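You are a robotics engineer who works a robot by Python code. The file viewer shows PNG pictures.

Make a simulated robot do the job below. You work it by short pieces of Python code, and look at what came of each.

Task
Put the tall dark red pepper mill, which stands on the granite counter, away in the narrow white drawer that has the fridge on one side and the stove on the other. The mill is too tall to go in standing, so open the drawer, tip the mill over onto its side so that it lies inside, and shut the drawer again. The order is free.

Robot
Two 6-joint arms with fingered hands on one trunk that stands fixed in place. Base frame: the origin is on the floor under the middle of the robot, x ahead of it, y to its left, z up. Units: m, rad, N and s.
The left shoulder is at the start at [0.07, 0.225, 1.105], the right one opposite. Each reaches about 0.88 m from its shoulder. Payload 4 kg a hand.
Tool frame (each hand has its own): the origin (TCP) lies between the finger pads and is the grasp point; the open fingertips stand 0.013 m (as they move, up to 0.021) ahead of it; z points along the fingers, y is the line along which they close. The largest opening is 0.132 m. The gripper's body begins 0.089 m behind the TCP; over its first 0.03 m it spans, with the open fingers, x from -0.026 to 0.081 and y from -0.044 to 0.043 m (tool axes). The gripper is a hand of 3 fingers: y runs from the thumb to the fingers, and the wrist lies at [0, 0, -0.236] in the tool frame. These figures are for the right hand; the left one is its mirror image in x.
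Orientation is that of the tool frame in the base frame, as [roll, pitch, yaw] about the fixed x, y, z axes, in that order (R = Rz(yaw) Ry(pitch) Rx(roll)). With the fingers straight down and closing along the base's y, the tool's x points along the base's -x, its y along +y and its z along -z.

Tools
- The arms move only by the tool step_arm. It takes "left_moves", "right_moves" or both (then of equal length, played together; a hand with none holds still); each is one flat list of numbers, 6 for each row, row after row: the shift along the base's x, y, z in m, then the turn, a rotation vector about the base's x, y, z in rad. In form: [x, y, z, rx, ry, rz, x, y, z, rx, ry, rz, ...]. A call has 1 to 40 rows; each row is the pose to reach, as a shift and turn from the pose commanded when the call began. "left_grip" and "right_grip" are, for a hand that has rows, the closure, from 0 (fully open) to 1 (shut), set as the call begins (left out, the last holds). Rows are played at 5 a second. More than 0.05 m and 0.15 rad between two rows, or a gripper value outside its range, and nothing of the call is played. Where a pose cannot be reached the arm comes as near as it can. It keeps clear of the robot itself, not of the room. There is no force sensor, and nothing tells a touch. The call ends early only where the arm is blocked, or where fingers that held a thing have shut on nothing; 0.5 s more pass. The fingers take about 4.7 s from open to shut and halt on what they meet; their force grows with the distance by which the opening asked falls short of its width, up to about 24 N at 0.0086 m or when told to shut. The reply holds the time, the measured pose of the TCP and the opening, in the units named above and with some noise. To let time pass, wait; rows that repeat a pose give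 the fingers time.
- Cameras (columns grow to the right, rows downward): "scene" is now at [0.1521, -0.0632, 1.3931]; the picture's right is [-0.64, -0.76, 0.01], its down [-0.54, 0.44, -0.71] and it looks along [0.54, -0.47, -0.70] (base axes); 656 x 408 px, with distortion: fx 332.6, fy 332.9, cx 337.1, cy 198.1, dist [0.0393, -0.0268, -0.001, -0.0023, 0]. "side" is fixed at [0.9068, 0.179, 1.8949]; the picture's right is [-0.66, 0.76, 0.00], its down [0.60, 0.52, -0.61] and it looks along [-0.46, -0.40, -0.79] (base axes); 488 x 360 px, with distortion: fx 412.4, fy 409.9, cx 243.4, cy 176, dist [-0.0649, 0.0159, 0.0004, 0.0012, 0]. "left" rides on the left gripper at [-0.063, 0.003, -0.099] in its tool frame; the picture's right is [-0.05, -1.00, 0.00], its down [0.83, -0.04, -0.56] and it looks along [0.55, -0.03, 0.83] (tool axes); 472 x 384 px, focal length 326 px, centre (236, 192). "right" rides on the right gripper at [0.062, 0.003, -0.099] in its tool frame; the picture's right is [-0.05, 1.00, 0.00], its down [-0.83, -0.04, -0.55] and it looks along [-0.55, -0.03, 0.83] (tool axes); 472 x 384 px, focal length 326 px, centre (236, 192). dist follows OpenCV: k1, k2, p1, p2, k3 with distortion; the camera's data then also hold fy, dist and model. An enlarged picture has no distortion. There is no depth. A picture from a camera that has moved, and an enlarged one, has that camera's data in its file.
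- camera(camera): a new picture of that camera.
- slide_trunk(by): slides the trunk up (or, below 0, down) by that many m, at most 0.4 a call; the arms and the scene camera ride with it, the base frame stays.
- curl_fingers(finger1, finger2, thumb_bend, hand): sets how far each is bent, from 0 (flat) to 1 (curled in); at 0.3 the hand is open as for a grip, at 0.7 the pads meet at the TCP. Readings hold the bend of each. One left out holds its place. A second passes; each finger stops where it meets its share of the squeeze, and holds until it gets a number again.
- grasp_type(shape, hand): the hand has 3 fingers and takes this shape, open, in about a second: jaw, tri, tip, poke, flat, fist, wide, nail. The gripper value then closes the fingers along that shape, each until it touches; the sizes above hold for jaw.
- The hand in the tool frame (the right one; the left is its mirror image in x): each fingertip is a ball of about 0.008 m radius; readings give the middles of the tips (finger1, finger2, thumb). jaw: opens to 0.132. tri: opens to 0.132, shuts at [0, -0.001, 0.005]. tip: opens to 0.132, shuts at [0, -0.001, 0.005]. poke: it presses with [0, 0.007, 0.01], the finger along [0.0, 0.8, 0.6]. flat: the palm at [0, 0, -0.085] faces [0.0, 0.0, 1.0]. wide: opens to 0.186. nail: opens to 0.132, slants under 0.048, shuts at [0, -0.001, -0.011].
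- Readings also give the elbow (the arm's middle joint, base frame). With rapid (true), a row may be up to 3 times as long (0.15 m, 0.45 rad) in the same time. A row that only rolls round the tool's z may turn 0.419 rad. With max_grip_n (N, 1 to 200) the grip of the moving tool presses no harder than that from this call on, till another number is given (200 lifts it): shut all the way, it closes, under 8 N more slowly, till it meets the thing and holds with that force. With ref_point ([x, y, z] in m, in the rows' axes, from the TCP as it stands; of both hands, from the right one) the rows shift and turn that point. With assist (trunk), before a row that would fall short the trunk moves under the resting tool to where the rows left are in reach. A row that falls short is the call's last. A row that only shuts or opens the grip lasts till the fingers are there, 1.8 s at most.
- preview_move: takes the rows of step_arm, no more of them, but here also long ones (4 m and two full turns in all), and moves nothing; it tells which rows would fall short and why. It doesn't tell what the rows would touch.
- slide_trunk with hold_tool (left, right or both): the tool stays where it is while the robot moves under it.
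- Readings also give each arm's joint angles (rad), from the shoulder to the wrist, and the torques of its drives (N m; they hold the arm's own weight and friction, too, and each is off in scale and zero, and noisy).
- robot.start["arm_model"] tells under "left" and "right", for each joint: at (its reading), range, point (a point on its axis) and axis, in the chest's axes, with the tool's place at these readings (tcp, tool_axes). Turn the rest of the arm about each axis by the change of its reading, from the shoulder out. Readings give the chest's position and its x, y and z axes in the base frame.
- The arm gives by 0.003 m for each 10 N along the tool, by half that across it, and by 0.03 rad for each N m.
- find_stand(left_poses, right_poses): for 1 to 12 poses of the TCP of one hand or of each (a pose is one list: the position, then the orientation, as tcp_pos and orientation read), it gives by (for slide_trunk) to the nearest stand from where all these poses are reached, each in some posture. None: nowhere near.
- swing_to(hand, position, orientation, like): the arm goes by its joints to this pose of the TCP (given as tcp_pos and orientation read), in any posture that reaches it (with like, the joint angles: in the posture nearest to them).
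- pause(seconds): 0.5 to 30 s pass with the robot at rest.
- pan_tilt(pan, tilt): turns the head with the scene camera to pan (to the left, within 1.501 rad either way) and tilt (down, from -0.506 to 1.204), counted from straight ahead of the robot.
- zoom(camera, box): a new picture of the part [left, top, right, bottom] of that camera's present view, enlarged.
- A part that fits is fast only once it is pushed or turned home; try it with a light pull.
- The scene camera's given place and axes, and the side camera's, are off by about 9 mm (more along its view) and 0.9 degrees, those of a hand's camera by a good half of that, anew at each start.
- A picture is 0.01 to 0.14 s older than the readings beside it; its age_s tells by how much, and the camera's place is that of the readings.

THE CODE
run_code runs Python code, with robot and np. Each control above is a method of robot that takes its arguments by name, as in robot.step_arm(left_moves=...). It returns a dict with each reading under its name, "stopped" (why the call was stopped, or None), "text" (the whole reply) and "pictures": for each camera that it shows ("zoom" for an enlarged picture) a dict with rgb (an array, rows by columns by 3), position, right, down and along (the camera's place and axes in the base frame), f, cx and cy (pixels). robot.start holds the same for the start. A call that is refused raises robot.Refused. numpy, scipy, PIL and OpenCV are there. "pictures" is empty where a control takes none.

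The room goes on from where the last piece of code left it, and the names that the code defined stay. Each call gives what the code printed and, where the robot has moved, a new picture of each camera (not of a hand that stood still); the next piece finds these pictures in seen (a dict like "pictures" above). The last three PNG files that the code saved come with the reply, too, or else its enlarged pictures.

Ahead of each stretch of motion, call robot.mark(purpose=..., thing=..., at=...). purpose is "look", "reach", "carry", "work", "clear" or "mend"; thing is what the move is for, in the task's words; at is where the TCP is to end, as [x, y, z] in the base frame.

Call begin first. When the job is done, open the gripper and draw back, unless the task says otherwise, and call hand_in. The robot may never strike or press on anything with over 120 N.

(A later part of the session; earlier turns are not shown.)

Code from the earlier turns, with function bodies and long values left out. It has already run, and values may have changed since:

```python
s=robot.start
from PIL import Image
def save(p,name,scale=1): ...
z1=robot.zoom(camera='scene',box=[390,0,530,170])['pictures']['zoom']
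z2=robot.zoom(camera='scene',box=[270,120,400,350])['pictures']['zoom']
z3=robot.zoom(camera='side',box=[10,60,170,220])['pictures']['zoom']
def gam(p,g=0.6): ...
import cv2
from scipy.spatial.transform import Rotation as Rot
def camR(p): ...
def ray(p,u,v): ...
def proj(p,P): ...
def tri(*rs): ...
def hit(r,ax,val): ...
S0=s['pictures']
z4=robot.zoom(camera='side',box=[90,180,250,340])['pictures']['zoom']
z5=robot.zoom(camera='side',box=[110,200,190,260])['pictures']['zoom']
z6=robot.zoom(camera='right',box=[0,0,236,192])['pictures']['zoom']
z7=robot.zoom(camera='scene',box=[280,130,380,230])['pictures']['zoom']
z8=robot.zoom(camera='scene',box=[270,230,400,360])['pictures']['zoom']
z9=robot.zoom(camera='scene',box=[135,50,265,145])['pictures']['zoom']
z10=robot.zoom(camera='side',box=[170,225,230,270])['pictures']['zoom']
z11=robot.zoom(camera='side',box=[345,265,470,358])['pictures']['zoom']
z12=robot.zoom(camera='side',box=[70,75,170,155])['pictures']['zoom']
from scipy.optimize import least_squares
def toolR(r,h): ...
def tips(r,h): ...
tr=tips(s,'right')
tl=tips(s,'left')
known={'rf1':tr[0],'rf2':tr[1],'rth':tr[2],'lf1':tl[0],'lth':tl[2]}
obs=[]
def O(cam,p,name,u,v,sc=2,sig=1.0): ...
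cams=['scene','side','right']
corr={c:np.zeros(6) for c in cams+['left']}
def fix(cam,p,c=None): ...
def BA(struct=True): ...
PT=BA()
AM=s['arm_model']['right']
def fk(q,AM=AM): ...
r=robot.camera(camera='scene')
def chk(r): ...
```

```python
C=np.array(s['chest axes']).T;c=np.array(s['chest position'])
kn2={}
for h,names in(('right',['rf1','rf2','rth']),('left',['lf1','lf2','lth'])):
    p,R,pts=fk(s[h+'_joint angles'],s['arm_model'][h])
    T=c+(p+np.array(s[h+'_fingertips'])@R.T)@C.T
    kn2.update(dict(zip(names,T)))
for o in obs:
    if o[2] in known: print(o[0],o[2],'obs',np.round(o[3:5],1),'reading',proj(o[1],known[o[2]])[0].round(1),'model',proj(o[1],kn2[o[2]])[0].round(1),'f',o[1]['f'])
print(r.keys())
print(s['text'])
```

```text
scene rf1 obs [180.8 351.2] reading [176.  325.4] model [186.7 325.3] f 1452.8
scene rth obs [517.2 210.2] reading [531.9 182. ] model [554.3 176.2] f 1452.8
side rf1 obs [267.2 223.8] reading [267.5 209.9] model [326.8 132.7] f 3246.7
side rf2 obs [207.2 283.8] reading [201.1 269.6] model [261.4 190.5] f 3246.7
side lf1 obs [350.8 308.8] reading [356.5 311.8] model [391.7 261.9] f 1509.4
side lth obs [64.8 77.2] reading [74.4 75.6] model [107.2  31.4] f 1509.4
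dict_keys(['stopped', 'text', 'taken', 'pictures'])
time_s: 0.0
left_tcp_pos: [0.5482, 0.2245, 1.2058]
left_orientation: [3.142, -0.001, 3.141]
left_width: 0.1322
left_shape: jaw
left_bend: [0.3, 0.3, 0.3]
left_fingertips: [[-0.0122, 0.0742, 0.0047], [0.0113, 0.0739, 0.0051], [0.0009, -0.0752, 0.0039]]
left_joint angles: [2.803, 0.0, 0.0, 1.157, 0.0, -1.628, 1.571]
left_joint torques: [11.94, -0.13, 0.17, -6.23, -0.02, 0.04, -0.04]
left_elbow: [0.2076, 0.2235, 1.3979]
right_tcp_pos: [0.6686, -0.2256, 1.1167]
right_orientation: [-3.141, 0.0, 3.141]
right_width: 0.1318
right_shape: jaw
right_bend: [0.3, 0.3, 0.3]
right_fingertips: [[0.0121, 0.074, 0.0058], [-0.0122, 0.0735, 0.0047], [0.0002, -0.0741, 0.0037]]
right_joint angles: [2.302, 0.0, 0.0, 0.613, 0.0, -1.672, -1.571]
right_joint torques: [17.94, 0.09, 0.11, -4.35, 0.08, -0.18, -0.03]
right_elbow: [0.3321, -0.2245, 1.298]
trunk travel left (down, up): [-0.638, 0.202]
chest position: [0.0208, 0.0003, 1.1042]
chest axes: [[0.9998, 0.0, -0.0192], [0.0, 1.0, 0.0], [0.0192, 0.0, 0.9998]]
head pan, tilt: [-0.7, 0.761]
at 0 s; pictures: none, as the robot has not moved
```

```python
def RY(cam,p,u,v,sc=2): return ray(fix(cam,p),(u+.5)/sc-.5,(v+.5)/sc-.5)
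for y in(-.19,-.18,-.17):
    print(y,'wrist cap',hit(RY('side',z3,617,390,1.5),1,y),'elbow cap',hit(RY('side',S0['side'],710,270,2.5),1,y),hit(RY('scene',S0['scene'],541,171,2),1,y))
print('elbow cap',tri(RY('side',S0['side'],710,270,2.5),RY('scene',S0['scene'],541,171,2)))
print('mill base',hit(RY('side',z12,462,606),2,.918))
print('mill base edges',hit(RY('side',z12,385,618),2,.918),hit(RY('side',z12,540,596),2,.918),hit(RY('side',z12,455,667),2,.918))
print('cm base corners',hit(RY('side',z4,345,75),2,.925),hit(RY('side',z4,162,222),2,.925))
for z in (1.18,1.2,1.22,1.25,1.28):
    print(z,'cm top',hit(RY('side',z3,417,212,1.5),2,z),hit(RY('side',z3,236,76,1.5),2,z),hit(RY('side',z3,232,330,1.5),2,z))
print('oven handle corner',tri(RY('side',z4,702,90),RY('scene',z8,845,235)))
print('oven corner top',hit(RY('side',z4,598,62),1,-.422))
print('fridge handle bottom',tri(RY('right',z6,785,480),RY('scene',z2,262,279,1.5)), tri(RY('right',z6,680,483),RY('scene',z7,102,720)))
print('fridge corner',tri(RY('right',z6,712,176),RY('scene',z8,433,488)))
z13=robot.zoom(camera='scene',box=[360,0,470,150])['pictures']['zoom']
z14=robot.zoom(camera='side',box=[0,0,244,180])['pictures']['zoom']
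save(gam(z13,.45),'a.png',2);save(gam(z14,.6),'b.png',2)
```

```text
-0.19 wrist cap [ 0.6678 -0.19    1.3582] elbow cap [ 0.3454 -0.19    1.2873] [ 0.3753 -0.19    1.2819]
-0.18 wrist cap [ 0.6744 -0.18    1.3729] elbow cap [ 0.3606 -0.18    1.3039] [ 0.3577 -0.18    1.2915]
-0.17 wrist cap [ 0.6809 -0.17    1.3875] elbow cap [ 0.3759 -0.17    1.3204] [ 0.3401 -0.17    1.301 ]
elbow cap (array([ 0.3548, -0.1814,  1.2949]), [0.0035, 0.0035])
mill base [ 0.4912 -0.7264  0.918 ]
mill base edges [ 0.5135 -0.7431  0.918 ] [ 0.4691 -0.7085  0.918 ] [ 0.5119 -0.7043  0.918 ]
cm base corners [ 0.5931 -0.5026  0.925 ] [ 0.7401 -0.5025  0.925 ]
1.18 cm top [ 0.5689 -0.5527  1.18  ] [ 0.5665 -0.7958  1.18  ] [ 0.7278 -0.5567  1.18  ]
1.2 cm top [ 0.5784 -0.5324  1.2   ] [ 0.5761 -0.7687  1.2   ] [ 0.7329 -0.5362  1.2   ]
1.22 cm top [ 0.5879 -0.512   1.22  ] [ 0.5856 -0.7416  1.22  ] [ 0.738  -0.5158  1.22  ]
1.25 cm top [ 0.6022 -0.4815  1.25  ] [ 0.6   -0.701  1.25 ] [ 0.7456 -0.4851  1.25  ]
1.28 cm top [ 0.6164 -0.451   1.28  ] [ 0.6143 -0.6603  1.28  ] [ 0.7533 -0.4544  1.28  ]
oven handle corner (array([ 0.3954, -0.3726,  0.8129]), [0.0005, 0.0005])
oven corner top [ 0.4475 -0.422   0.8588]
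fridge handle bottom (array([ 0.8217, -0.3063,  0.6311]), [0.0014, 0.0014]) (array([ 0.8238, -0.3556,  0.6238]), [0.0001, 0.0001])
fridge corner (array([ 0.7781, -0.4225,  0.0264]), [0.0008, 0.0008])
at 0 s; pictures: a.png, b.png
```

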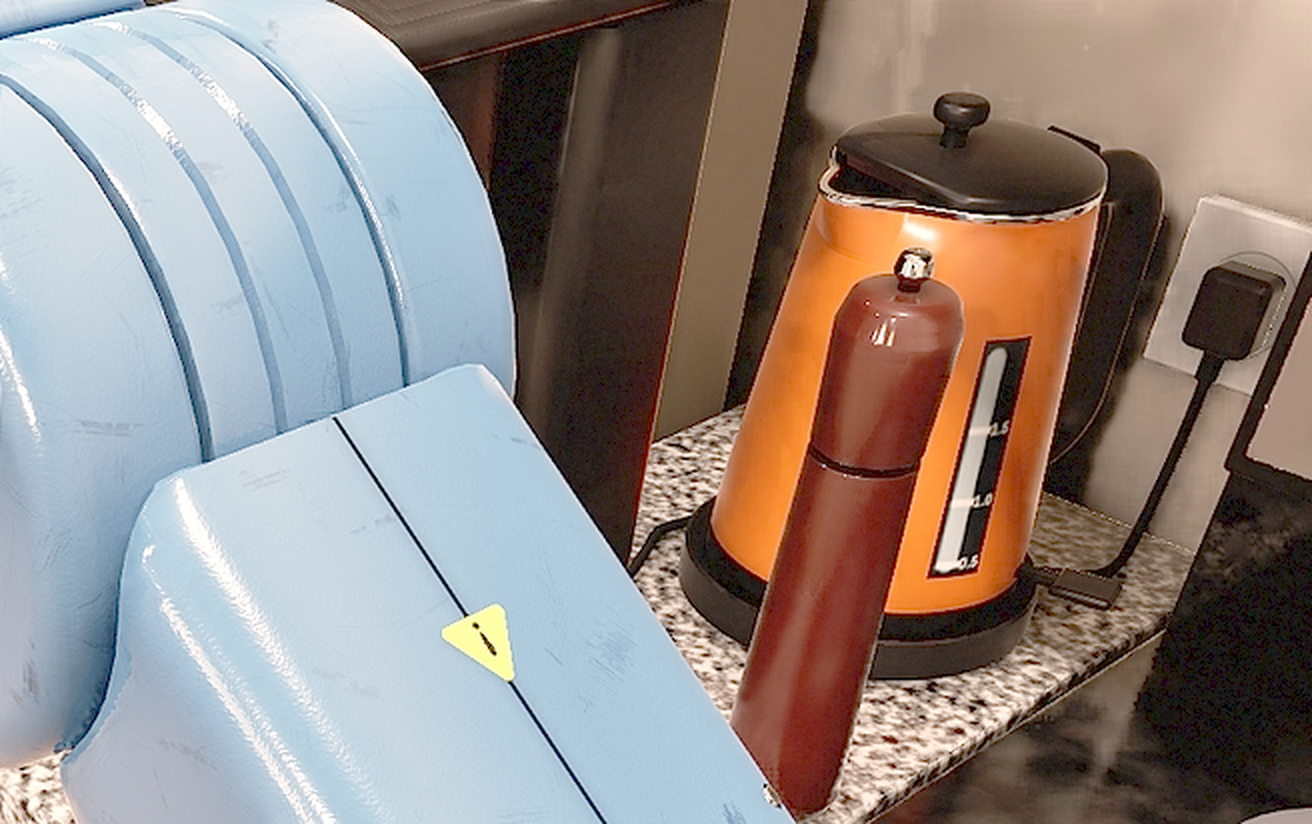

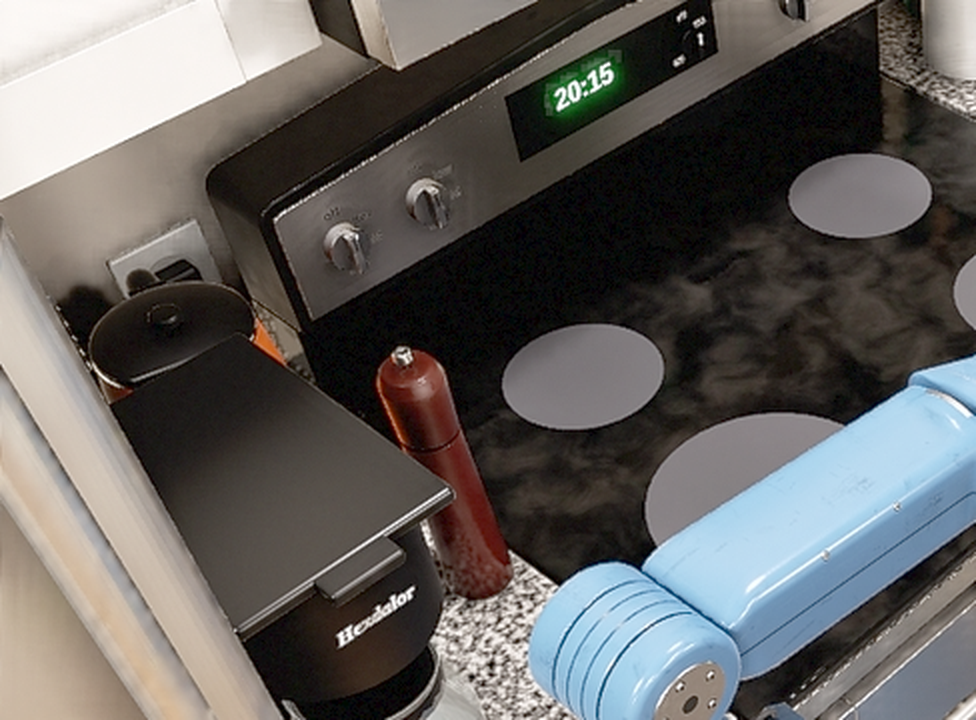

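```python
z15=robot.zoom(camera='side',box=[120,160,220,240])['pictures']['zoom']
z16=robot.zoom(camera='scene',box=[130,0,260,80])['pictures']['zoom']
def draw(cam,p,P,name,g=1,sc=2,col=(0,255,0),lines=None):
    im=cv2.resize(gam(p,g),None,fx=sc,fy=sc,interpolation=cv2.INTER_CUBIC)
    if P is not None:
        for u,v in proj(fix(cam,p),np.array(P)):
            if abs(u)<5000 and abs(v)<5000: cv2.circle(im,(int(round((u+.5)*sc-.5)),int(round((v+.5)*sc-.5))),3 if len(P)<30 else 1,col,-1)
    Image.fromarray(im).save(name)
R=toolR(s,'right');t=np.array(s['right_tcp_pos'])
P=t+np.array([[.062,.003,-.099],[0,0,-.089],[0,0,-.138],[0,0,-.236],[-.028,0,-.11],[-.05,0,-.11]])@R.T
draw('side',z15,P,'a.png');draw('scene',z16,P,'b.png',.7)
```

```text
at 0 s; pictures: a.png, b.png
```

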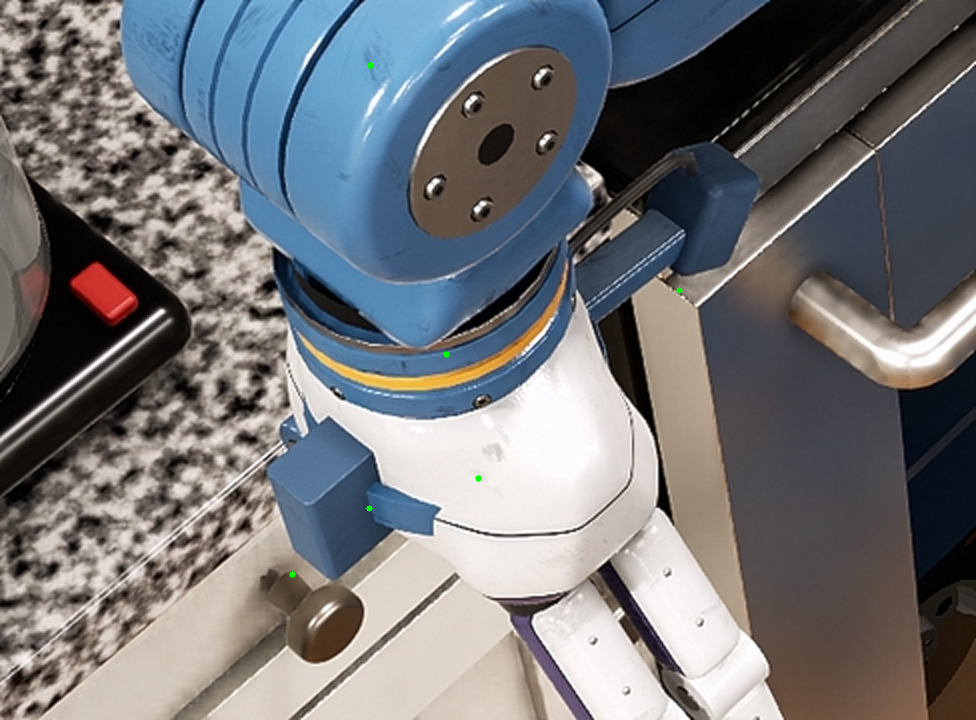

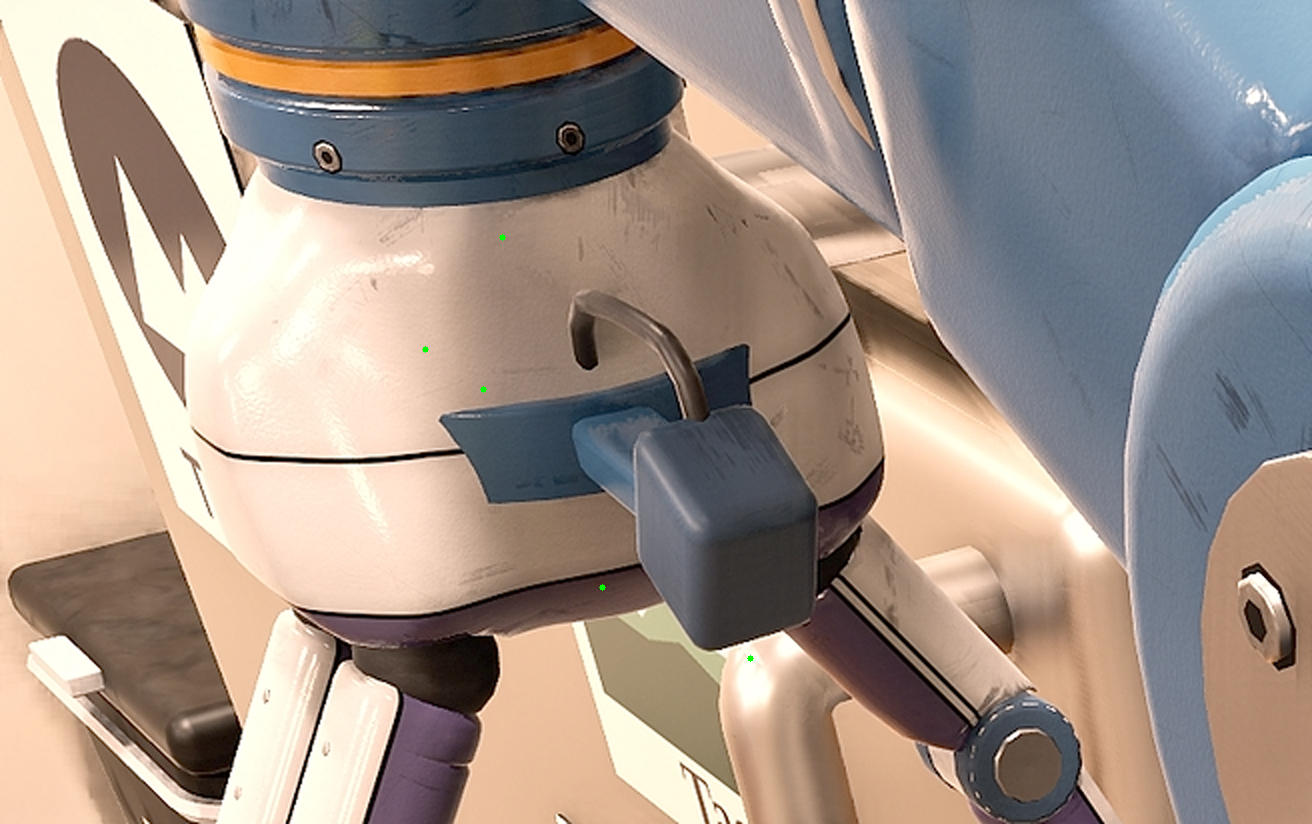

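```python
lo=np.array(AM['range'])[:,0];hi=np.array(AM['range'])[:,1];J=[0,1,3,4,5,6]
def chest_from(r):
    p,R,_=fk(r['right_joint angles']);C=toolR(r,'right')@R.T
    return np.array(r['right_tcp_pos'])-C@p,C
CH=chest_from(s);print(CH)
def fkb(q,dz=0):
    p,R,pts=fk(q);c,C=CH;c=c+[0,0,dz]
    return c+C@p,C@R,c+pts@C.T
def ik(p,R,q0,dz=0,lim=True):
    def full(x): q=np.zeros(7);q[J]=x;return q
    def f(x):
        a,B,_=fkb(full(x),dz);return np.r_[a-p,.2*Rot.from_matrix(B@R.T).as_rotvec(),1e-4*(x-np.array(q0)[J])]
    x0=np.array(q0)[J]
    o=least_squares(f,np.clip(x0,lo[J]+1e-4,hi[J]-1e-4),bounds=(lo[J],hi[J])) if lim else least_squares(f,x0)
    return full(o.x),np.linalg.norm(o.fun[:6])
def RV(*v): return Rot.from_rotvec(v).as_matrix()
D=np.radians
R0=np.array([[0,1,0],[1,0,0],[0,0,-1.]]).T   # x=+y, y=+x, z down
def ori(tilt,yaw=0,lean=0): return RV(0,0,D(yaw))@RV(0,-D(lean),0)@RV(-D(tilt),0,0)@R0
print(ori(30))
q0=np.array(s['right_joint angles'])
for dz in(0,.1,.2):
  for lean in(0,-15):
    q=q0
    for y,t in((-.45,30),(-.3,30),(-.2,30),(-.15,30),(-.12,30),(-.12,20),(-.12,15)):
        q,e=ik(np.array([.608,y,.82]),ori(t,0,lean),q,dz,False);print(dz,lean,y,t,q.round(2),round(e,4))
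```

```text
(array([ 0.0437, -0.0001,  1.1028]), array([[ 0.9994,  0.0008,  0.0361],
       [-0.0008,  1.    ,  0.0006],
       [-0.0361, -0.0006,  0.9994]]))
[[ 0.     1.     0.   ]
 [ 0.866  0.    -0.5  ]
 [-0.5    0.    -0.866]]
0 0 -0.45 30 [ 2.14  0.26  0.    1.38 -0.93 -0.84  0.45] 0.0
0 0 -0.3 30 [ 2.15 -0.11  0.    1.43 -0.63 -0.86  0.55] 0.0
0 0 -0.2 30 [ 2.13 -0.34  0.    1.33 -0.41 -0.95  0.55] 0.0
0 0 -0.15 30 [ 2.1  -0.44  0.    1.24 -0.32 -1.03  0.57] 0.0
0 0 -0.12 30 [ 2.07 -0.49  0.    1.17 -0.29 -1.08  0.58] 0.0
0 0 -0.12 20 [ 2.14 -0.43  0.    1.27 -0.13 -0.95  0.44] 0.0
0 0 -0.12 15 [ 2.17 -0.39  0.    1.31 -0.04 -0.89  0.35] 0.0
0 -15 -0.45 30 [ 1.97  0.21  0.    1.04 -0.71 -1.16  0.12] 0.0
0 -15 -0.3 30 [ 1.99 -0.09  0.    1.1  -0.5  -1.21  0.27] 0.0
0 -15 -0.2 30 [ 1.94 -0.28  0.    0.98 -0.36 -1.32  0.33] 0.0
0 -15 -0.15 30 [ 1.89 -0.36  0.    0.86 -0.31 -1.41  0.37] 0.0
0 -15 -0.12 30 [ 1.84 -0.4   0.    0.76 -0.3  -1.48  0.39] 0.0
0 -15 -0.12 20 [ 1.92 -0.34  0.    0.86 -0.15 -1.38  0.31] 0.0
0 -15 -0.12 15 [ 1.95 -0.31  0.    0.91 -0.07 -1.33  0.27] 0.0
0.1 0 -0.45 30 [ 1.88  0.24  0.    1.24 -0.95 -0.73  0.53] 0.0
0.1 0 -0.3 30 [ 1.9  -0.1   0.    1.29 -0.73 -0.79  0.67] 0.0
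0.1 0 -0.2 30 [ 1.87 -0.31  0.    1.19 -0.54 -0.89  0.69] 0.0
0.1 0 -0.15 30 [ 1.83 -0.4   0.    1.09 -0.48 -0.97  0.7 ] 0.0
0.1 0 -0.12 30 [ 1.8  -0.45  0.    1.01 -0.45 -1.03  0.71] 0.0
0.1 0 -0.12 20 [ 1.89 -0.4   0.    1.14 -0.28 -0.86  0.57] 0.0
0.1 0 -0.12 15 [ 1.92 -0.36  0.    1.19 -0.18 -0.79  0.48] 0.0
0.1 -15 -0.45 30 [ 1.7   0.19  0.    0.85 -0.67 -1.09  0.14] 0.0
0.1 -15 -0.3 30 [ 1.73 -0.08  0.    0.93 -0.54 -1.15  0.32] 0.0
0.1 -15 -0.2 30 [ 1.67 -0.26  0.    0.78 -0.44 -1.29  0.39] 0.0
0.1 -15 -0.15 30 [ 1.59 -0.33  0.    0.61 -0.42 -1.4   0.42] 0.0
0.1 -15 -0.12 30 [ 1.5  -0.37  0.    0.42 -0.43 -1.51  0.43] 0.0
0.1 -15 -0.12 20 [ 1.64 -0.32  0.    0.65 -0.24 -1.33  0.37] 0.0
0.1 -15 -0.12 15 [ 1.69 -0.29  0.    0.72 -0.16 -1.27  0.32] 0.0
0.2 0 -0.45 30 [ 1.58  0.2   0.    0.96 -0.87 -0.69  0.51] 0.0
0.2 0 -0.3 30 [ 1.6  -0.09  0.    1.02 -0.78 -0.78  0.71] 0.0
0.2 0 -0.2 30 [ 1.55 -0.27  0.    0.89 -0.67 -0.91  0.76] 0.0
0.2 0 -0.15 30 [ 1.49 -0.34  0.    0.76 -0.63 -1.02  0.76] 0.0
0.2 0 -0.12 30 [ 1.43 -0.39  0.    0.63 -0.62 -1.1   0.76] 0.0
0.2 0 -0.12 20 [ 1.57 -0.34  0.    0.86 -0.44 -0.87  0.66] 0.0
0.2 0 -0.12 15 [ 1.61 -0.32  0.    0.93 -0.35 -0.77  0.58] 0.0
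0.2 -15 -0.45 30 [ 1.22  0.17  0.    0.19 -0.53 -1.23  0.  ] 0.0013
0.2 -15 -0.3 30 [ 1.09 -0.07  0.   -0.07 -0.54 -1.46  0.14] 0.0
0.2 -15 -0.2 30 [ 1.22 -0.22  0.    0.19 -0.54 -1.41  0.34] 0.0059
0.2 -15 -0.15 30 [ 1.22 -0.3   0.    0.19 -0.53 -1.41  0.4 ] 0.0142
0.2 -15 -0.12 30 [ 1.22 -0.34  0.    0.19 -0.53 -1.41  0.44] 0.0202
0.2 -15 -0.12 20 [ 1.25 -0.29  0.    0.19 -0.36 -1.38  0.36] 0.0108
0.2 -15 -0.12 15 [ 1.25 -0.26  0.    0.19 -0.28 -1.37  0.32] 0.0067
at 0 s; pictures: none, as the robot has not moved
```

```python
rng=np.random.default_rng(0)
def allik(p,R,dz=0,n=25):
    out=[]
    for i in range(n):
        q,e=ik(p,R,rng.uniform(lo,hi),dz)
        if e<1e-3 and not any(np.abs(q-a).max()<.05 for a in out): out.append(q)
    return out
M=np.array([.494,-.72,1.04])
for tilt in(90,75):
  for yaw in(20,40,60):
    for q in allik(M,ori(tilt,yaw),n=14):
        print(tilt,yaw,q.round(2),'elbow',fkb(q)[2][3].round(3),'wrist',fkb(q)[2][5].round(3))
for tilt in(0,-15):
    for q in allik(np.array([.608,-.3,.79]),ori(tilt),n=14): print('lay',tilt,q.round(2),fkb(q)[2][3].round(3))
```

```text
lay 0 [ 2.15  0.19  0.    1.41 -0.15 -0.72 -0.05] [ 0.377 -0.285  1.246]
lay -15 [ 2.11  0.32  0.    1.33  0.13 -0.82 -0.37] [ 0.372 -0.328  1.23 ]
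at 0 s; pictures: none, as the robot has not moved
```

```python
import time
for dz in(.2,.1,0,-.1,-.2):
 for tilt in(90,):
  for yaw in(20,40,60,80):
    q=np.array([2.1,.8,0,1.6,-1.5,-.8,1.])
    q,e=ik(M,ori(tilt,yaw),q,dz,False)
    print(dz,tilt,yaw,q.round(2),round(e,4),'elbow',fkb(q,dz)[2][3].round(3),'wrist',fkb(q,dz)[2][5].round(3))
def pose(p,R): return [float(v) for v in list(p)+list(Rot.from_matrix(R).as_euler('xyz'))]
for yaw in(20,40,60):
    print(yaw,robot.find_stand(right_poses=[pose(M,ori(89,yaw))])['text'])
```

```text
0.2 90 20 [ 1.89  0.88  0.    1.56 -2.78 -1.46  1.28] 0.0 elbow [ 0.298 -0.473  1.336] wrist [ 0.413 -0.498  1.04 ]
0.2 90 40 [ 2.07  1.26  0.    1.65 -3.47 -1.34  1.16] 0.0 elbow [ 0.192 -0.533  1.321] wrist [ 0.342 -0.539  1.04 ]
0.2 90 60 [ 2.22  1.57  0.    1.5  -4.14 -1.03  1.3 ] 0.0111 elbow [ 0.11  -0.548  1.279] wrist [ 0.295 -0.602  1.025]
0.2 90 80 [ 2.15  1.57  0.    1.23 -4.73 -1.    1.87] 0.0052 elbow [ 0.108 -0.548  1.277] wrist [ 0.263 -0.682  1.033]
0.1 90 20 [ 2.42  1.23  0.    1.77 -3.05 -1.51  0.79] 0.0 elbow [ 0.186 -0.53   1.261] wrist [ 0.413 -0.498  1.04 ]
0.1 90 40 [ 2.56  1.57  0.    1.74 -3.55 -1.29  0.65] 0.0346 elbow [ 0.117 -0.548  1.186] wrist [ 0.38  -0.524  1.008]
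0.1 90 60 [ 2.36  1.57  0.    1.5  -4.1  -1.11  1.2 ] 0.0644 elbow [ 0.113 -0.548  1.181] wrist [ 0.333 -0.599  0.956]
0.1 90 80 [ 2.29  1.57  0.    1.06 -4.94 -1.07  2.1 ] 0.0546 elbow [ 0.112 -0.548  1.18 ] wrist [ 0.281 -0.728  0.979]
0 90 20 [ 2.97  1.57  0.    1.84 -3.21 -1.54  0.19] 0.0115 elbow [ 0.122 -0.548  1.097] wrist [ 0.43  -0.493  1.037]
0 90 40 [ 2.9   1.57  0.    1.8  -3.33 -1.36  0.29] 0.0627 elbow [ 0.121 -0.548  1.095] wrist [ 0.426 -0.505  1.013]
0 90 60 [ 2.66  1.57  0.    1.6  -3.85 -1.12  0.83] 0.1072 elbow [ 0.118 -0.548  1.088] wrist [ 0.397 -0.567  0.935]
0 90 80 [ 2.65  1.57  0.    0.78 -5.54 -1.08  2.64] 0.0882 elbow [ 0.118 -0.548  1.088] wrist [ 0.295 -0.795  0.99 ]
-0.1 90 20 [ 3.27  1.57  0.    1.84 -3.1  -1.55 -0.11] 0.014 elbow [ 0.122 -0.548  1.006] wrist [ 0.434 -0.492  1.042]
-0.1 90 40 [ 3.32  1.57  0.    1.81 -3.02 -1.37 -0.17] 0.0662 elbow [ 0.122 -0.548  1.008] wrist [ 0.433 -0.501  1.057]
-0.1 90 60 [ 3.51  1.57  0.    1.68 -2.64 -1.12 -0.57] 0.1147 elbow [ 0.12  -0.548  1.013] wrist [ 0.42  -0.544  1.122]
-0.1 90 80 [ 3.48  1.57  0.    0.71 -0.47 -1.07 -2.84] 0.0925 elbow [ 0.121 -0.548  1.012] wrist [ 0.296 -0.807  1.072]
-0.2 90 20 [ 3.42  1.39  0.    1.81 -2.88 -1.46 -0.21] 0.0 elbow [ 0.106 -0.542  0.966] wrist [ 0.413 -0.498  1.04 ]
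-0.2 90 40 [ 3.68  1.57  0.    1.76 -2.78 -1.32 -0.57] 0.0437 elbow [ 0.118 -0.548  0.918] wrist [ 0.393 -0.518  1.076]
-0.2 90 60 [ 3.9   1.57  0.    1.51 -2.21 -1.12 -1.15] 0.0766 elbow [ 0.114 -0.548  0.923] wrist [ 0.346 -0.596  1.136]
-0.2 90 80 [ 3.97  1.57  0.    1.   -1.24 -1.08 -2.2 ] 0.0652 elbow [ 0.113 -0.548  0.925] wrist [ 0.286 -0.744  1.107]
20 by: 0.0
40 by: 0.2
60 by: None
at 0 s; pictures: scene, side
```

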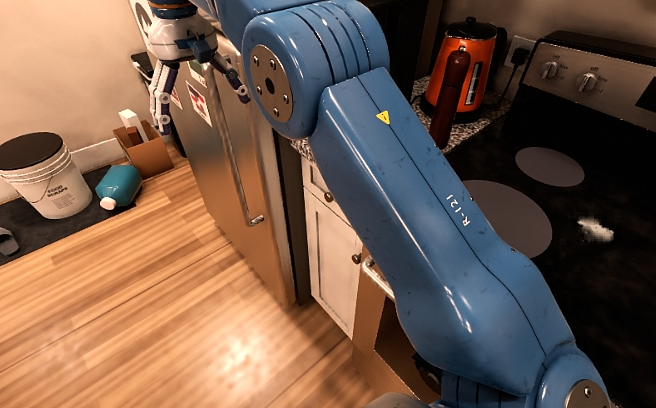

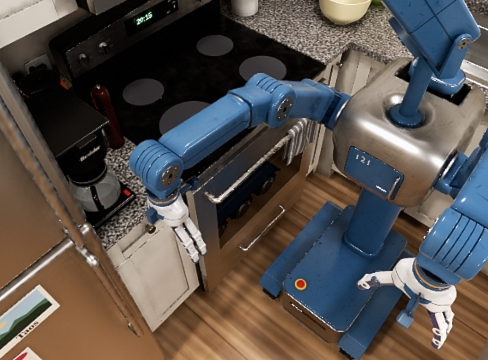

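```python
for dz in(.18,.1,0):
 for tilt in(90,75):
  for yaw in(0,8,15):
    q=np.array([2.1,.8,0,1.6,-2.,-1,1.]);out=[]
    R=ori(tilt,yaw)
    for p in(M,M-.12*R[:,2],M+[0,0,.04]):
        q,e=ik(p,R,q,dz,False);out.append(str(q[J].round(2))+('!' if e>1e-3 else ''))
    print(dz,tilt,yaw,*out)
```

```text
0.18 90 0 [ 1.84  0.66  1.36 -2.22 -1.44  1.15] [ 1.88  0.41  1.6  -1.98 -1.58  1.3 ] [ 1.98  0.72  1.45 -2.29 -1.49  1.09]
0.18 90 8 [ 1.9   0.75  1.48 -2.45 -1.46  1.21] [ 1.93  0.51  1.78 -2.22 -1.65  1.39] [ 2.06  0.83  1.57 -2.53 -1.51  1.11]
0.18 90 15 [ 1.95  0.85  1.57 -2.67 -1.48  1.22] [ 1.97  0.65  1.9  -2.46 -1.73  1.41] [ 2.13  0.95  1.65 -2.76 -1.51  1.08]
0.18 75 0 [ 2.05  0.76  1.47 -2.19 -1.28  1.01] [ 2.17  0.54  1.76 -1.99 -1.43  1.14] [ 2.2   0.82  1.53 -2.23 -1.33  0.92]
0.18 75 8 [ 2.14  0.88  1.59 -2.43 -1.29  1.01] [ 2.26  0.7   1.93 -2.26 -1.5   1.16] [ 2.3   0.96  1.65 -2.47 -1.34  0.88]
0.18 75 15 [ 2.22  1.02  1.67 -2.66 -1.29  0.96] [ 2.35  0.93  2.05 -2.55 -1.6   1.05] [ 2.42  1.14  1.73 -2.7  -1.34  0.78]
0.1 90 0 [ 2.13  0.78  1.52 -2.35 -1.54  1.  ] [ 2.13  0.49  1.76 -2.05 -1.66  1.19] [ 2.27  0.83  1.58 -2.4  -1.58  0.9 ]
0.1 90 8 [ 2.22  0.91  1.64 -2.6  -1.55  0.98] [ 2.21  0.64  1.93 -2.31 -1.74  1.22] [ 2.38  0.99  1.7  -2.66 -1.58  0.84]
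0.1 90 15 [ 2.32  1.07  1.73 -2.84 -1.54  0.91] [ 2.29  0.85  2.06 -2.61 -1.83  1.13] [ 2.52  1.2   1.78 -2.93 -1.57  0.7 ]
0.1 75 0 [ 2.34  0.87  1.58 -2.26 -1.39  0.81] [ 2.42  0.6   1.84 -2.01 -1.51  0.97] [ 2.47  0.9   1.61 -2.28 -1.43  0.71]
0.1 75 8 [ 2.46  1.03  1.7  -2.5  -1.4   0.74] [ 2.54  0.81  2.02 -2.28 -1.59  0.93] [ 2.61  1.09  1.73 -2.52 -1.45  0.6 ]
0.1 75 15 [ 2.63  1.27  1.78 -2.75 -1.4   0.56] [ 2.72  1.17  2.14 -2.63 -1.73  0.66] [ 3.1   1.72  1.81 -3.04 -1.54  0.01]
0 90 0 [ 2.46  0.89  1.63 -2.46 -1.62  0.74] [ 2.43  0.56  1.87 -2.11 -1.73  0.98] [ 2.58  0.91  1.65 -2.48 -1.63  0.63]
0 90 8 [ 2.61  1.08  1.75 -2.73 -1.62  0.62] [ 2.56  0.77  2.05 -2.4  -1.81  0.92] [ 2.75  1.12  1.77 -2.75 -1.62  0.49]
0 90 15 [ 3.09  1.71  1.83 -3.3  -1.57  0.03] [ 2.73  1.13  2.18 -2.8  -1.91  0.63] [ 3.09  1.57  1.84 -3.16 -1.59  0.06]!
0 75 0 [ 2.63  0.93  1.63 -2.27 -1.48  0.56] [ 2.68  0.62  1.86 -1.97 -1.56  0.74] [ 2.73  0.92  1.63 -2.25 -1.5   0.46]
0 75 8 [ 2.81  1.13  1.75 -2.51 -1.49  0.42] [ 2.84  0.84  2.04 -2.23 -1.64  0.65] [ 2.9   1.12  1.74 -2.48 -1.5   0.32]
0 75 15 [ 3.15  1.57  1.82 -2.88 -1.56  0.  ]! [ 3.41  1.87  2.16 -3.12 -1.99 -0.31] [ 3.27  1.57  1.82 -2.85 -1.59 -0.11]
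at 0 s; pictures: none, as the robot has not moved
```

```python
from scipy.spatial.transform import Slerp
def cur(r): return np.array(r['right_tcp_pos']),toolR(r,'right')
def ease(n):
    t=np.arange(1,n+1)/n; return .5*t+.5*(3*t**2-2*t**3) if n<5 else .25*t+.75*(3*t**2-2*t**3)
def bez(P,t):
    P=[np.array(a,float) for a in P]
    while len(P)>1: P=[(1-t)*a+t*b for a,b in zip(P,P[1:])]
    return P[0]
def slerp(A,B,t): return Rot.from_rotvec(t*Rot.from_matrix(B@A.T).as_rotvec()).as_matrix()@A
def rows(path,base):
    p0,Ra=base;out=[];pp,Rp=base;mx=[0,0]
    for p,R in path:
        out+=list(p-p0)+list(Rot.from_matrix(R@Ra.T).as_rotvec())
        mx=[max(mx[0],np.linalg.norm(p-pp)),max(mx[1],Rot.from_matrix(R@Rp.T).magnitude())];pp,Rp=p,R
    print('rows',len(path),'max step',np.round(mx,3))
    return [float(v) for v in out]
def joints(path,q,every=1,dz=0):
    for i,(p,R) in enumerate(path):
        q,e=ik(p,R,q,dz,False)
        if i%every==0 or i==len(path)-1: print(i,p.round(3),q[J].round(2),'!' if e>1e-3 or (q[J]<lo[J]).any() or (q[J]>hi[J]).any() else '')
    return q
def show(r):
    print('stopped',r['stopped'])
    for k in('time_s','right_tcp_pos','right_orientation','right_width','right_bend','right_fingertips','right_joint angles','right_joint torques','chest position','chest axes'): print(k,r.get(k))
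last=s
KN=np.array([.6077,-.450,.8162]);RK=ori(28,0,-18)
pre=KN-.085*RK[:,2]
p0,Ra=cur(last)
path=[(bez([p0,(p0+pre)/2+[0,.0,.02],pre],t),slerp(Ra,RK,t)) for t in ease(18)]
joints(path,q0,2)
mv=rows(path,cur(last))
print(robot.preview_move(right_moves=mv)['text'])
print(robot.preview_move(right_moves=rows([(pre,RK),(KN-.01*RK[:,2],RK)]+[(KN-.01*RK[:,2]+[0,y,0],RK) for y in(.1,.2,.3,.32,.34,.36,.38)],cur(last)))['text'])
```

```text
0 [ 0.668 -0.229  1.113] [ 2.32  0.    0.65 -0.01 -1.64 -1.54] 
2 [ 0.665 -0.244  1.098] [ 2.36  0.01  0.77 -0.06 -1.56 -1.43] 
4 [ 0.661 -0.265  1.075] [ 2.38  0.01  0.9  -0.14 -1.46 -1.26] 
6 [ 0.655 -0.29   1.046] [ 2.38  0.03  0.99 -0.24 -1.38 -1.03] 
8 [ 0.65  -0.318  1.012] [ 2.34  0.04  1.05 -0.35 -1.33 -0.78] 
10 [ 0.644 -0.346  0.977] [ 2.27  0.06  1.06 -0.44 -1.31 -0.53] 
12 [ 0.639 -0.371  0.943] [ 2.18  0.09  1.02 -0.51 -1.33 -0.3 ] 
14 [ 0.635 -0.392  0.913] [ 2.08  0.11  0.94 -0.56 -1.36 -0.14] 
16 [ 0.632 -0.406  0.893] [ 2.01  0.13  0.87 -0.58 -1.39 -0.04] 
17 [ 0.631 -0.41   0.888] [ 1.99  0.13  0.85 -0.58 -1.4  -0.01] 
rows 18 max step [0.023 0.12 ]
every row is in reach
right fingertips at the last pose, as now bent (base frame): [[0.695, -0.401, 0.855], [0.699, -0.422, 0.866], [0.555, -0.412, 0.907]]
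rows 9 max step [0.297 1.578]
right hand would fall short: row 7, 8, 9 (row 7: the arm is stretched; short by 0.021 m and 0.0 rad; no clear posture reaches the last pose from here; with assist the robot looks for a place from which the rows are in reach)
right fingertips at the last pose, as now bent (base frame): [[0.674, -0.057, 0.792], [0.678, -0.078, 0.803], [0.535, -0.067, 0.844]]
at 0 s; pictures: scene, side
```

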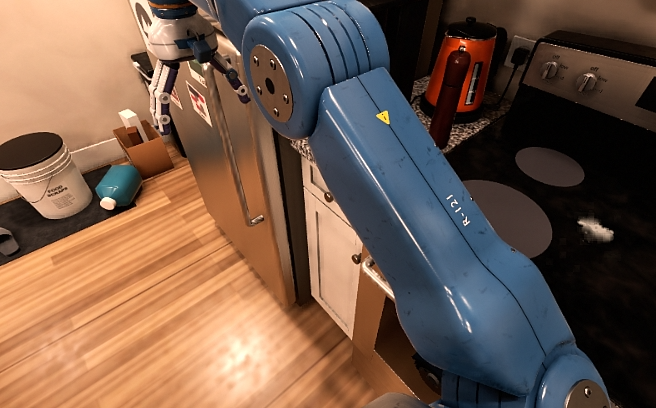

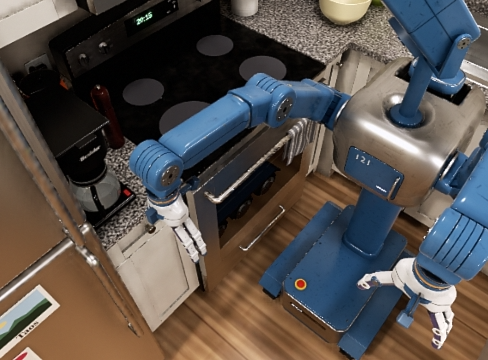

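```python
import io,contextlib
def prev(path):
    with contextlib.redirect_stdout(io.StringIO()): m=rows(path,cur(last))
    return robot.preview_move(right_moves=m)['text'].split('\n')[0]
ys=[.28,.30,.31,.32,.33,.34,.35,.36,.37,.38]
for lean in(-10,-14,-18,-22):
  for t2 in(28,20):
    A=ori(28,0,lean);B=ori(t2,0,lean)
    print(lean,t2,prev([(KN-.01*A[:,2],A)]+[(KN-.01*B[:,2]+[0,y,0],B) for y in ys])[:150])
```

```text
-10 28 right hand would fall short: row 4, 5, 6, 7, 8, 9, 10, 11 (row 4: the arm would meet the robot's body; short by 0.013 m and 0.0 rad; no clear posture 
-10 20 right hand would fall short: row 6, 7, 8, 9, 10, 11 (row 6: the arm would meet the robot's body; short by 0.004 m and 0.0 rad; the last pose is in rea
-14 28 right hand would fall short: row 6, 7, 8, 9, 10, 11 (row 6: the arm would meet the robot's body; short by 0.006 m and 0.0 rad; no clear posture reache
-14 20 right hand would fall short: row 9, 10, 11 (row 9: the arm would meet the robot's body; short by 0.005 m and 0.0 rad; another posture of the arm reach
-18 28 right hand would fall short: row 6, 7, 8, 9, 10, 11 (row 6: the arm is stretched; short by 0.011 m and 0.0 rad; no clear posture reaches the last pose
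-18 20 right hand would fall short: row 8, 9, 10, 11 (row 8: the arm is stretched; short by 0.007 m and 0.0 rad; no clear posture reaches the last pose from 
-22 28 right hand would fall short: row 3, 4, 5, 6, 7, 8, 9, 10, 11 (row 3: the arm is stretched; short by 0.021 m and 0.0 rad; no clear posture reaches the 
-22 20 right hand would fall short: row 3, 4, 5, 6, 7, 8, 9, 10, 11 (row 3: the arm is stretched; short by 0.007 m and 0.0 rad; no clear posture reaches the
at 0 s; pictures: scene, side
```

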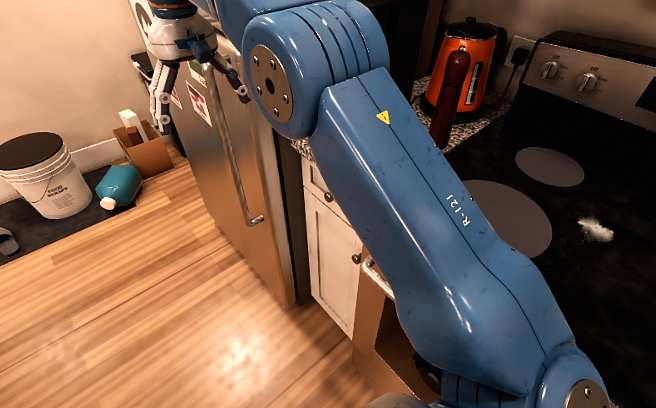

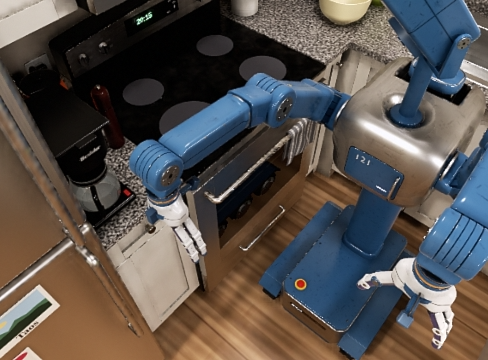

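```python
RK=ori(28,0,-15)
pre=KN-.075*RK[:,2]
path=[(bez([p0,(p0+pre)/2+[0,.0,.02],pre],t),slerp(Ra,RK,t)) for t in ease(17)]
robot.mark(purpose='reach',thing='knob of the narrow white drawer',at=[float(v) for v in KN-.008*RK[:,2]])
last=robot.step_arm(right_moves=rows(path,cur(last)),right_grip=0.5)
show(last);print(pre,Rot.from_matrix(RK).as_euler('xyz'));chk(last);print(chest_from(last))
r1=last
```

```text
rows 17 max step [0.025 0.128]
stopped None
time_s 4.4
right_tcp_pos [0.6215, -0.4148, 0.8797]
right_orientation [-2.839, 0.494, 1.72]
right_width 0.0658
right_bend [0.5, 0.5, 0.5]
right_fingertips [[0.0114, 0.0405, 0.005], [-0.012, 0.0414, 0.0053], [-0.0002, -0.0434, 0.0046]]
right_joint angles [2.051, 0.141, 0.0, 1.009, -0.634, -1.285, 0.075]
right_joint torques [19.14, -1.09, 0.1, -3.5, -0.32, -0.36, -0.02]
chest position [0.0203, 0.0003, 1.1043]
chest axes [[0.9998, 0.0, -0.0193], [0.0, 1.0, 0.0], [0.0193, 0.0, 0.9998]]
[ 0.6248 -0.4148  0.8802] [-2.847   0.4707  1.7076]
model tcp [ 0.6033 -0.4137  0.8909] read [0.6215, -0.4148, 0.8797] rot err [-0.0003 -0.0175 -0.0009] elbow [ 0.3662 -0.27    1.2256] [0.3693, -0.2701, 1.2236]
(array([ 0.0419, -0.0014,  1.1034]), array([[ 0.9993, -0.0009,  0.0368],
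       [ 0.0009,  1.    , -0.0002],
       [-0.0368,  0.0003,  0.9993]]))
at 4 s; pictures: scene, right, side
```

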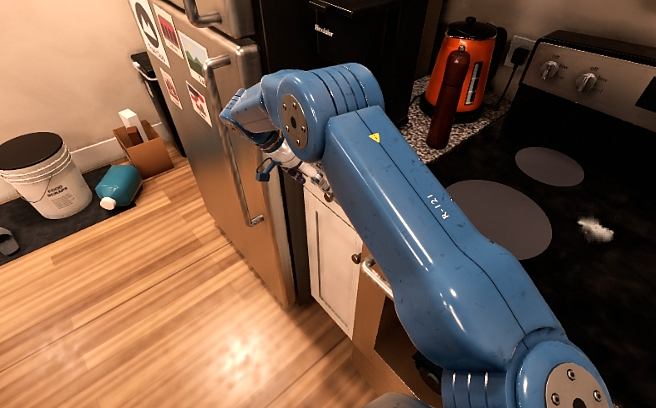

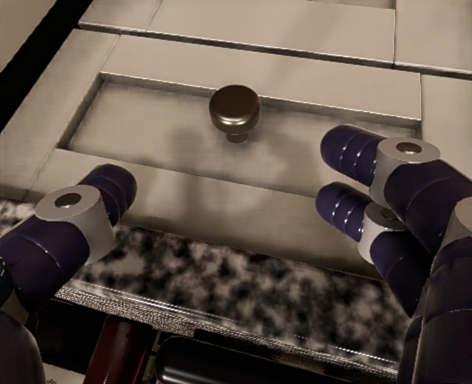

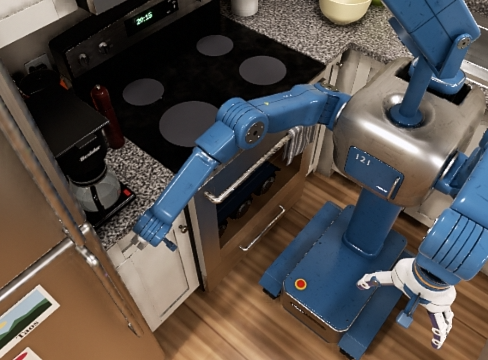

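```python
print(robot.preview_move(right_moves=[0,0,0,0,0,0])['text']);print(tips(last,'right'))
S1=dict(seen)
h1=robot.zoom(camera='right',box=[0,0,472,384])['pictures']['zoom']
h2=robot.zoom(camera='right',box=[175,65,295,163])['pictures']['zoom']
z17=robot.zoom(camera='side',box=[110,200,190,260])['pictures']['zoom']
a=np.linspace(0,2*np.pi,40)
def knobpts(k,r=.016,th=.012): return np.r_[k+np.c_[r*np.cos(a),0*a,r*np.sin(a)],k+np.c_[r*np.cos(a),0*a-th,r*np.sin(a)],[k]]
draw('right',h1,np.r_[list(PT.values()),tips(last,'right')],'a.png',.7,2.5)
draw('right',h2,knobpts(PT['knob']),'b.png',.6)
draw('side',z17,np.r_[[PT['knob']],tips(last,'right')],'c.png')
```

```text
every row is in reach
right fingertips at the last pose, as now bent (base frame): [[0.658, -0.406, 0.86], [0.662, -0.427, 0.871], [0.579, -0.416, 0.888]]
[[ 0.658  -0.4072  0.8595]
 [ 0.6618 -0.4278  0.8701]
 [ 0.5786 -0.4173  0.8873]]
at 4 s; pictures: scene, side, a.png, b.png, c.png
```

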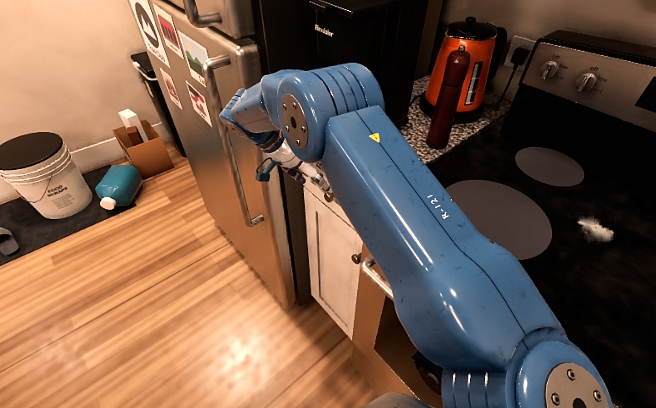

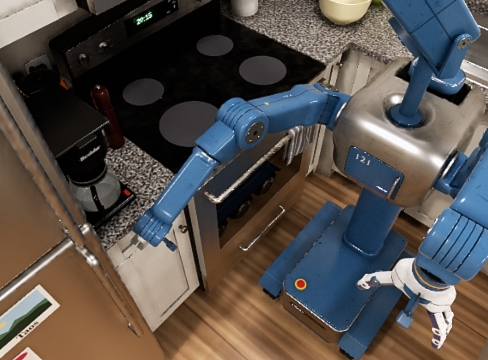

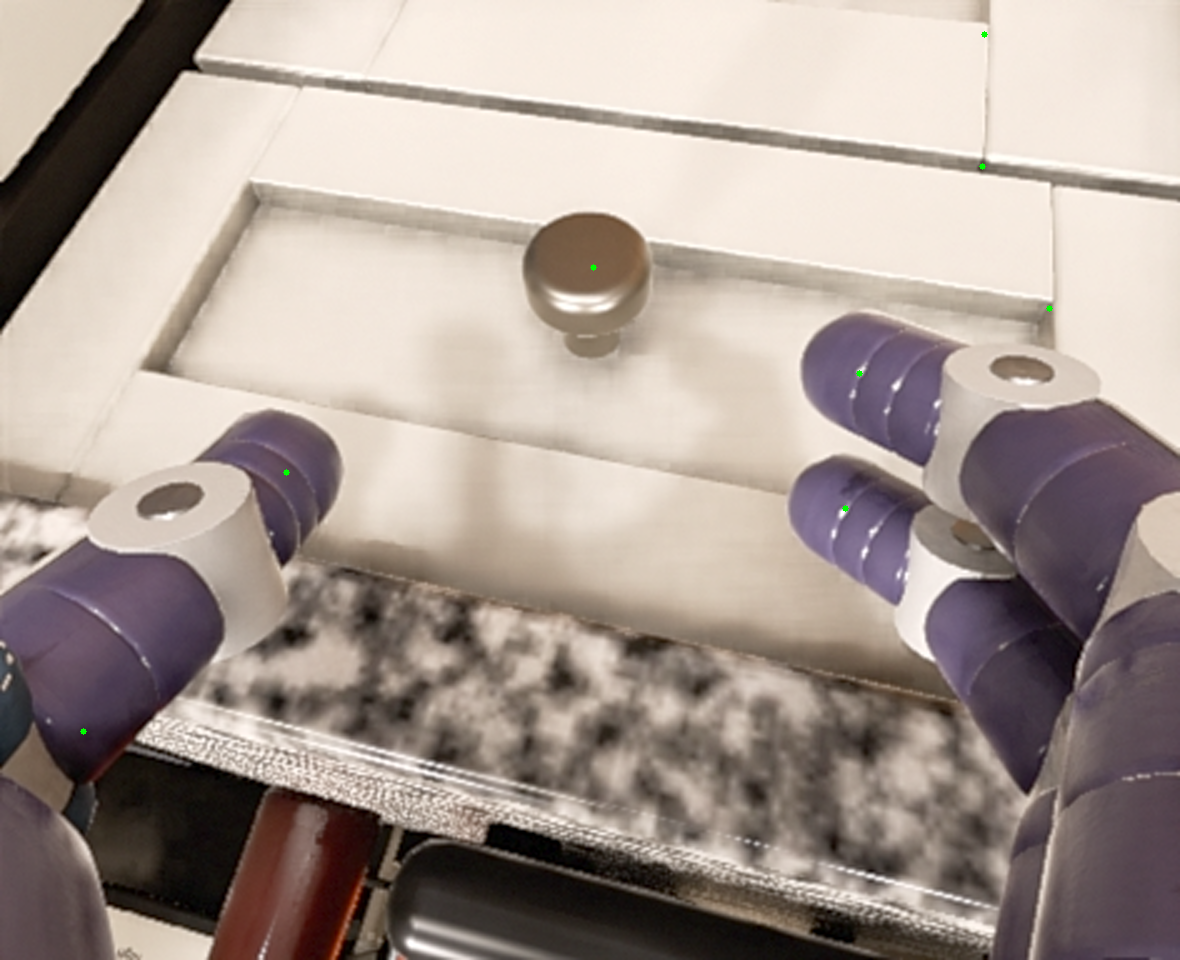

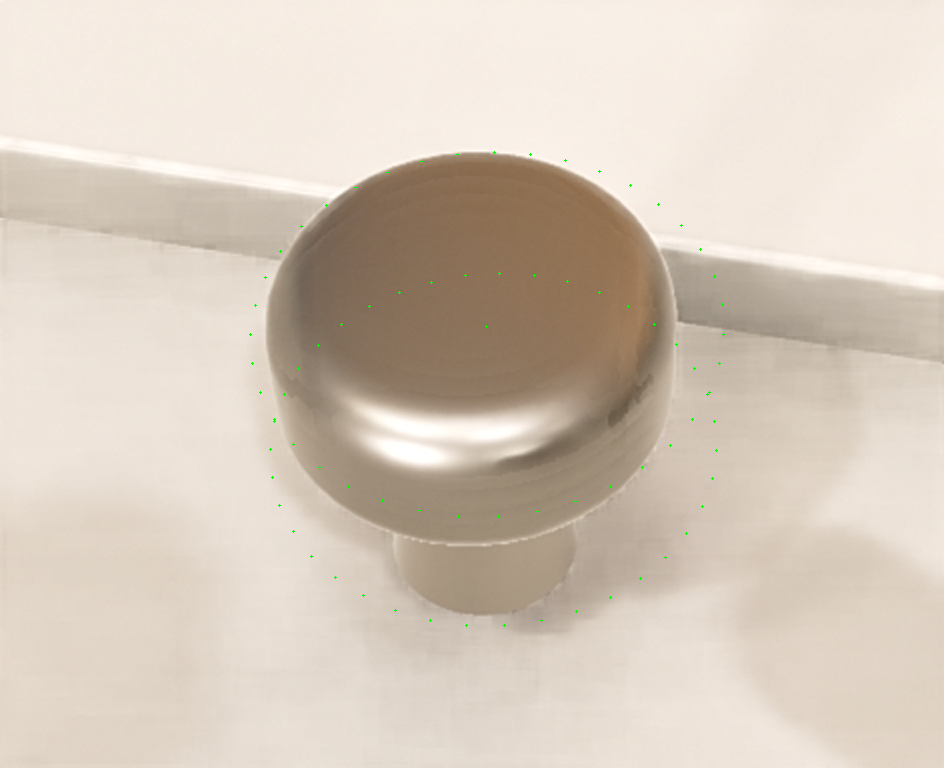

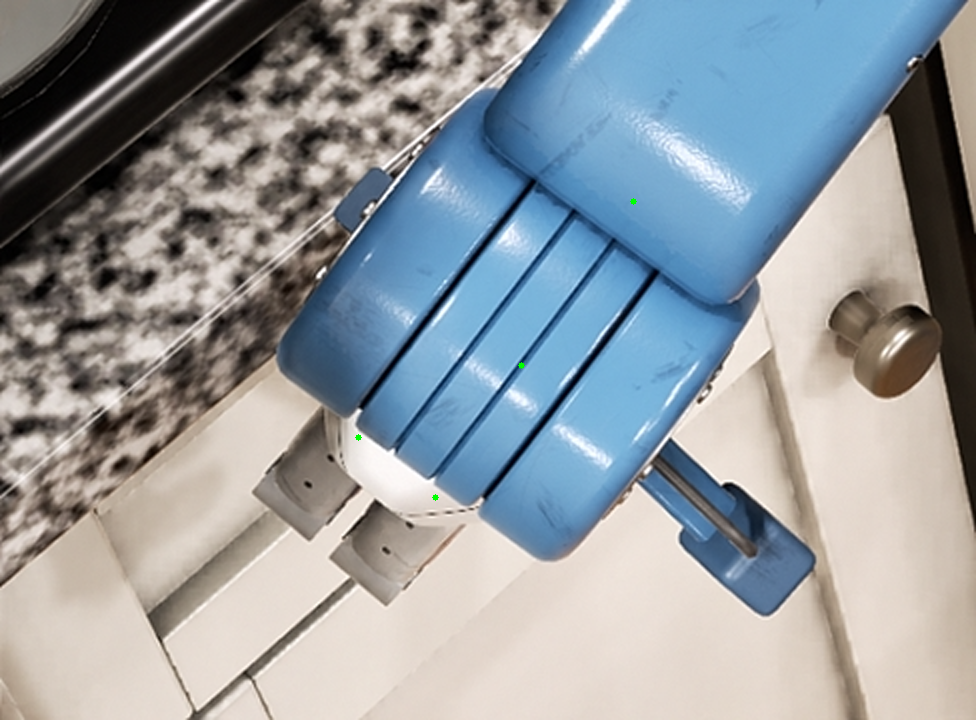

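```python
t1=tips(last,'right');known.update(a1=t1[0],a2=t1[1],a3=t1[2])
O('right',h1,'a1',862,371,2.5,1.5);O('right',h1,'a2',843,508,2.5,1.5);O('right',h1,'a3',279,469,2.5,1.5)
O('right',h2,'knob',470,288,2,4)
O('right',h1,'dr_in',1054,303,2.5);O('right',h1,'door_j',985,158,2.5);O('right',h1,'door_in',988,23,2.5)
O('side',z17,'dknob',905,362);O('scene',z8,'dknob',782,189)
PT=BA()
yf=PT['dr_in'][1]
for n,uv in dict(bl=(181,72),inl=(251,180),inlt=(140,369),doorl=(195,57)).items(): print(n,hit(RY('right',h1,*uv,2.5),1,yf))
# counter front edges: plane from the hand camera cut with the ray of the side camera
def edge(rA,rB,rC):
    n=np.cross(rA[1],rB[1]);o,d=rC;return o+d*((rA[0]-o)@n)/(d@n)
print('ctr lower',edge(RY('right',h1,300,560,2.5),RY('right',h1,950,703,2.5),RY('side',z17,100,508)))
print('ctr upper',edge(RY('right',h1,200,712,2.5),RY('right',h1,990,912,2.5),RY('side',z17,150,372)))
print('stem foot',hit(RY('right',h2,485,545),2,PT['knob'][2]))
draw('right',h2,knobpts(PT['knob']-[0,.003,0],.014,.006),'b.png',.6)
```

```text
scene [ 0.0039  0.0006 -0.0306  0.0031  0.0129  0.0096]
side [-0.0022 -0.0011 -0.0057  0.0029  0.0042  0.0034]
right [0.0015 0.0003 0.0019 0.0103 0.0042 0.0025]
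yaw -0.00523725901655476 rms 0.6393765832359533
burner [ 0.2677 -0.8525  0.9157]
ctr_c [ 0.7604 -0.4447  0.8941]
dknob [ 0.4929 -0.4432  0.6684]
door_b [ 0.7514 -0.4699  0.1082]
door_bj [ 0.6961 -0.4694  0.1119]
door_bj2 [ 0.5187 -0.4687  0.1081]
door_c [ 0.7515 -0.47    0.7362]
door_in [ 0.6953 -0.4698  0.68  ]
door_j [ 0.6955 -0.4696  0.7373]
dr_in [ 0.7121 -0.4697  0.7832]
kknob [ 0.583  -0.8782  1.1619]
knob [ 0.6075 -0.4425  0.8156]
nut [ 0.4953 -0.7151  1.1559]
oven_w [ 0.3587 -0.4203  0.3607]
bl [ 0.4623 -0.4697  0.744 ]
inl [ 0.503  -0.4697  0.7824]
inlt [ 0.503  -0.4697  0.8466]
doorl [ 0.4634 -0.4697  0.7367]
ctr lower [ 0.7187 -0.4448  0.8918]
ctr upper [ 0.694  -0.4469  0.9198]
stem foot [ 0.6071 -0.4695  0.8156]
at 4 s; pictures: b.png
```

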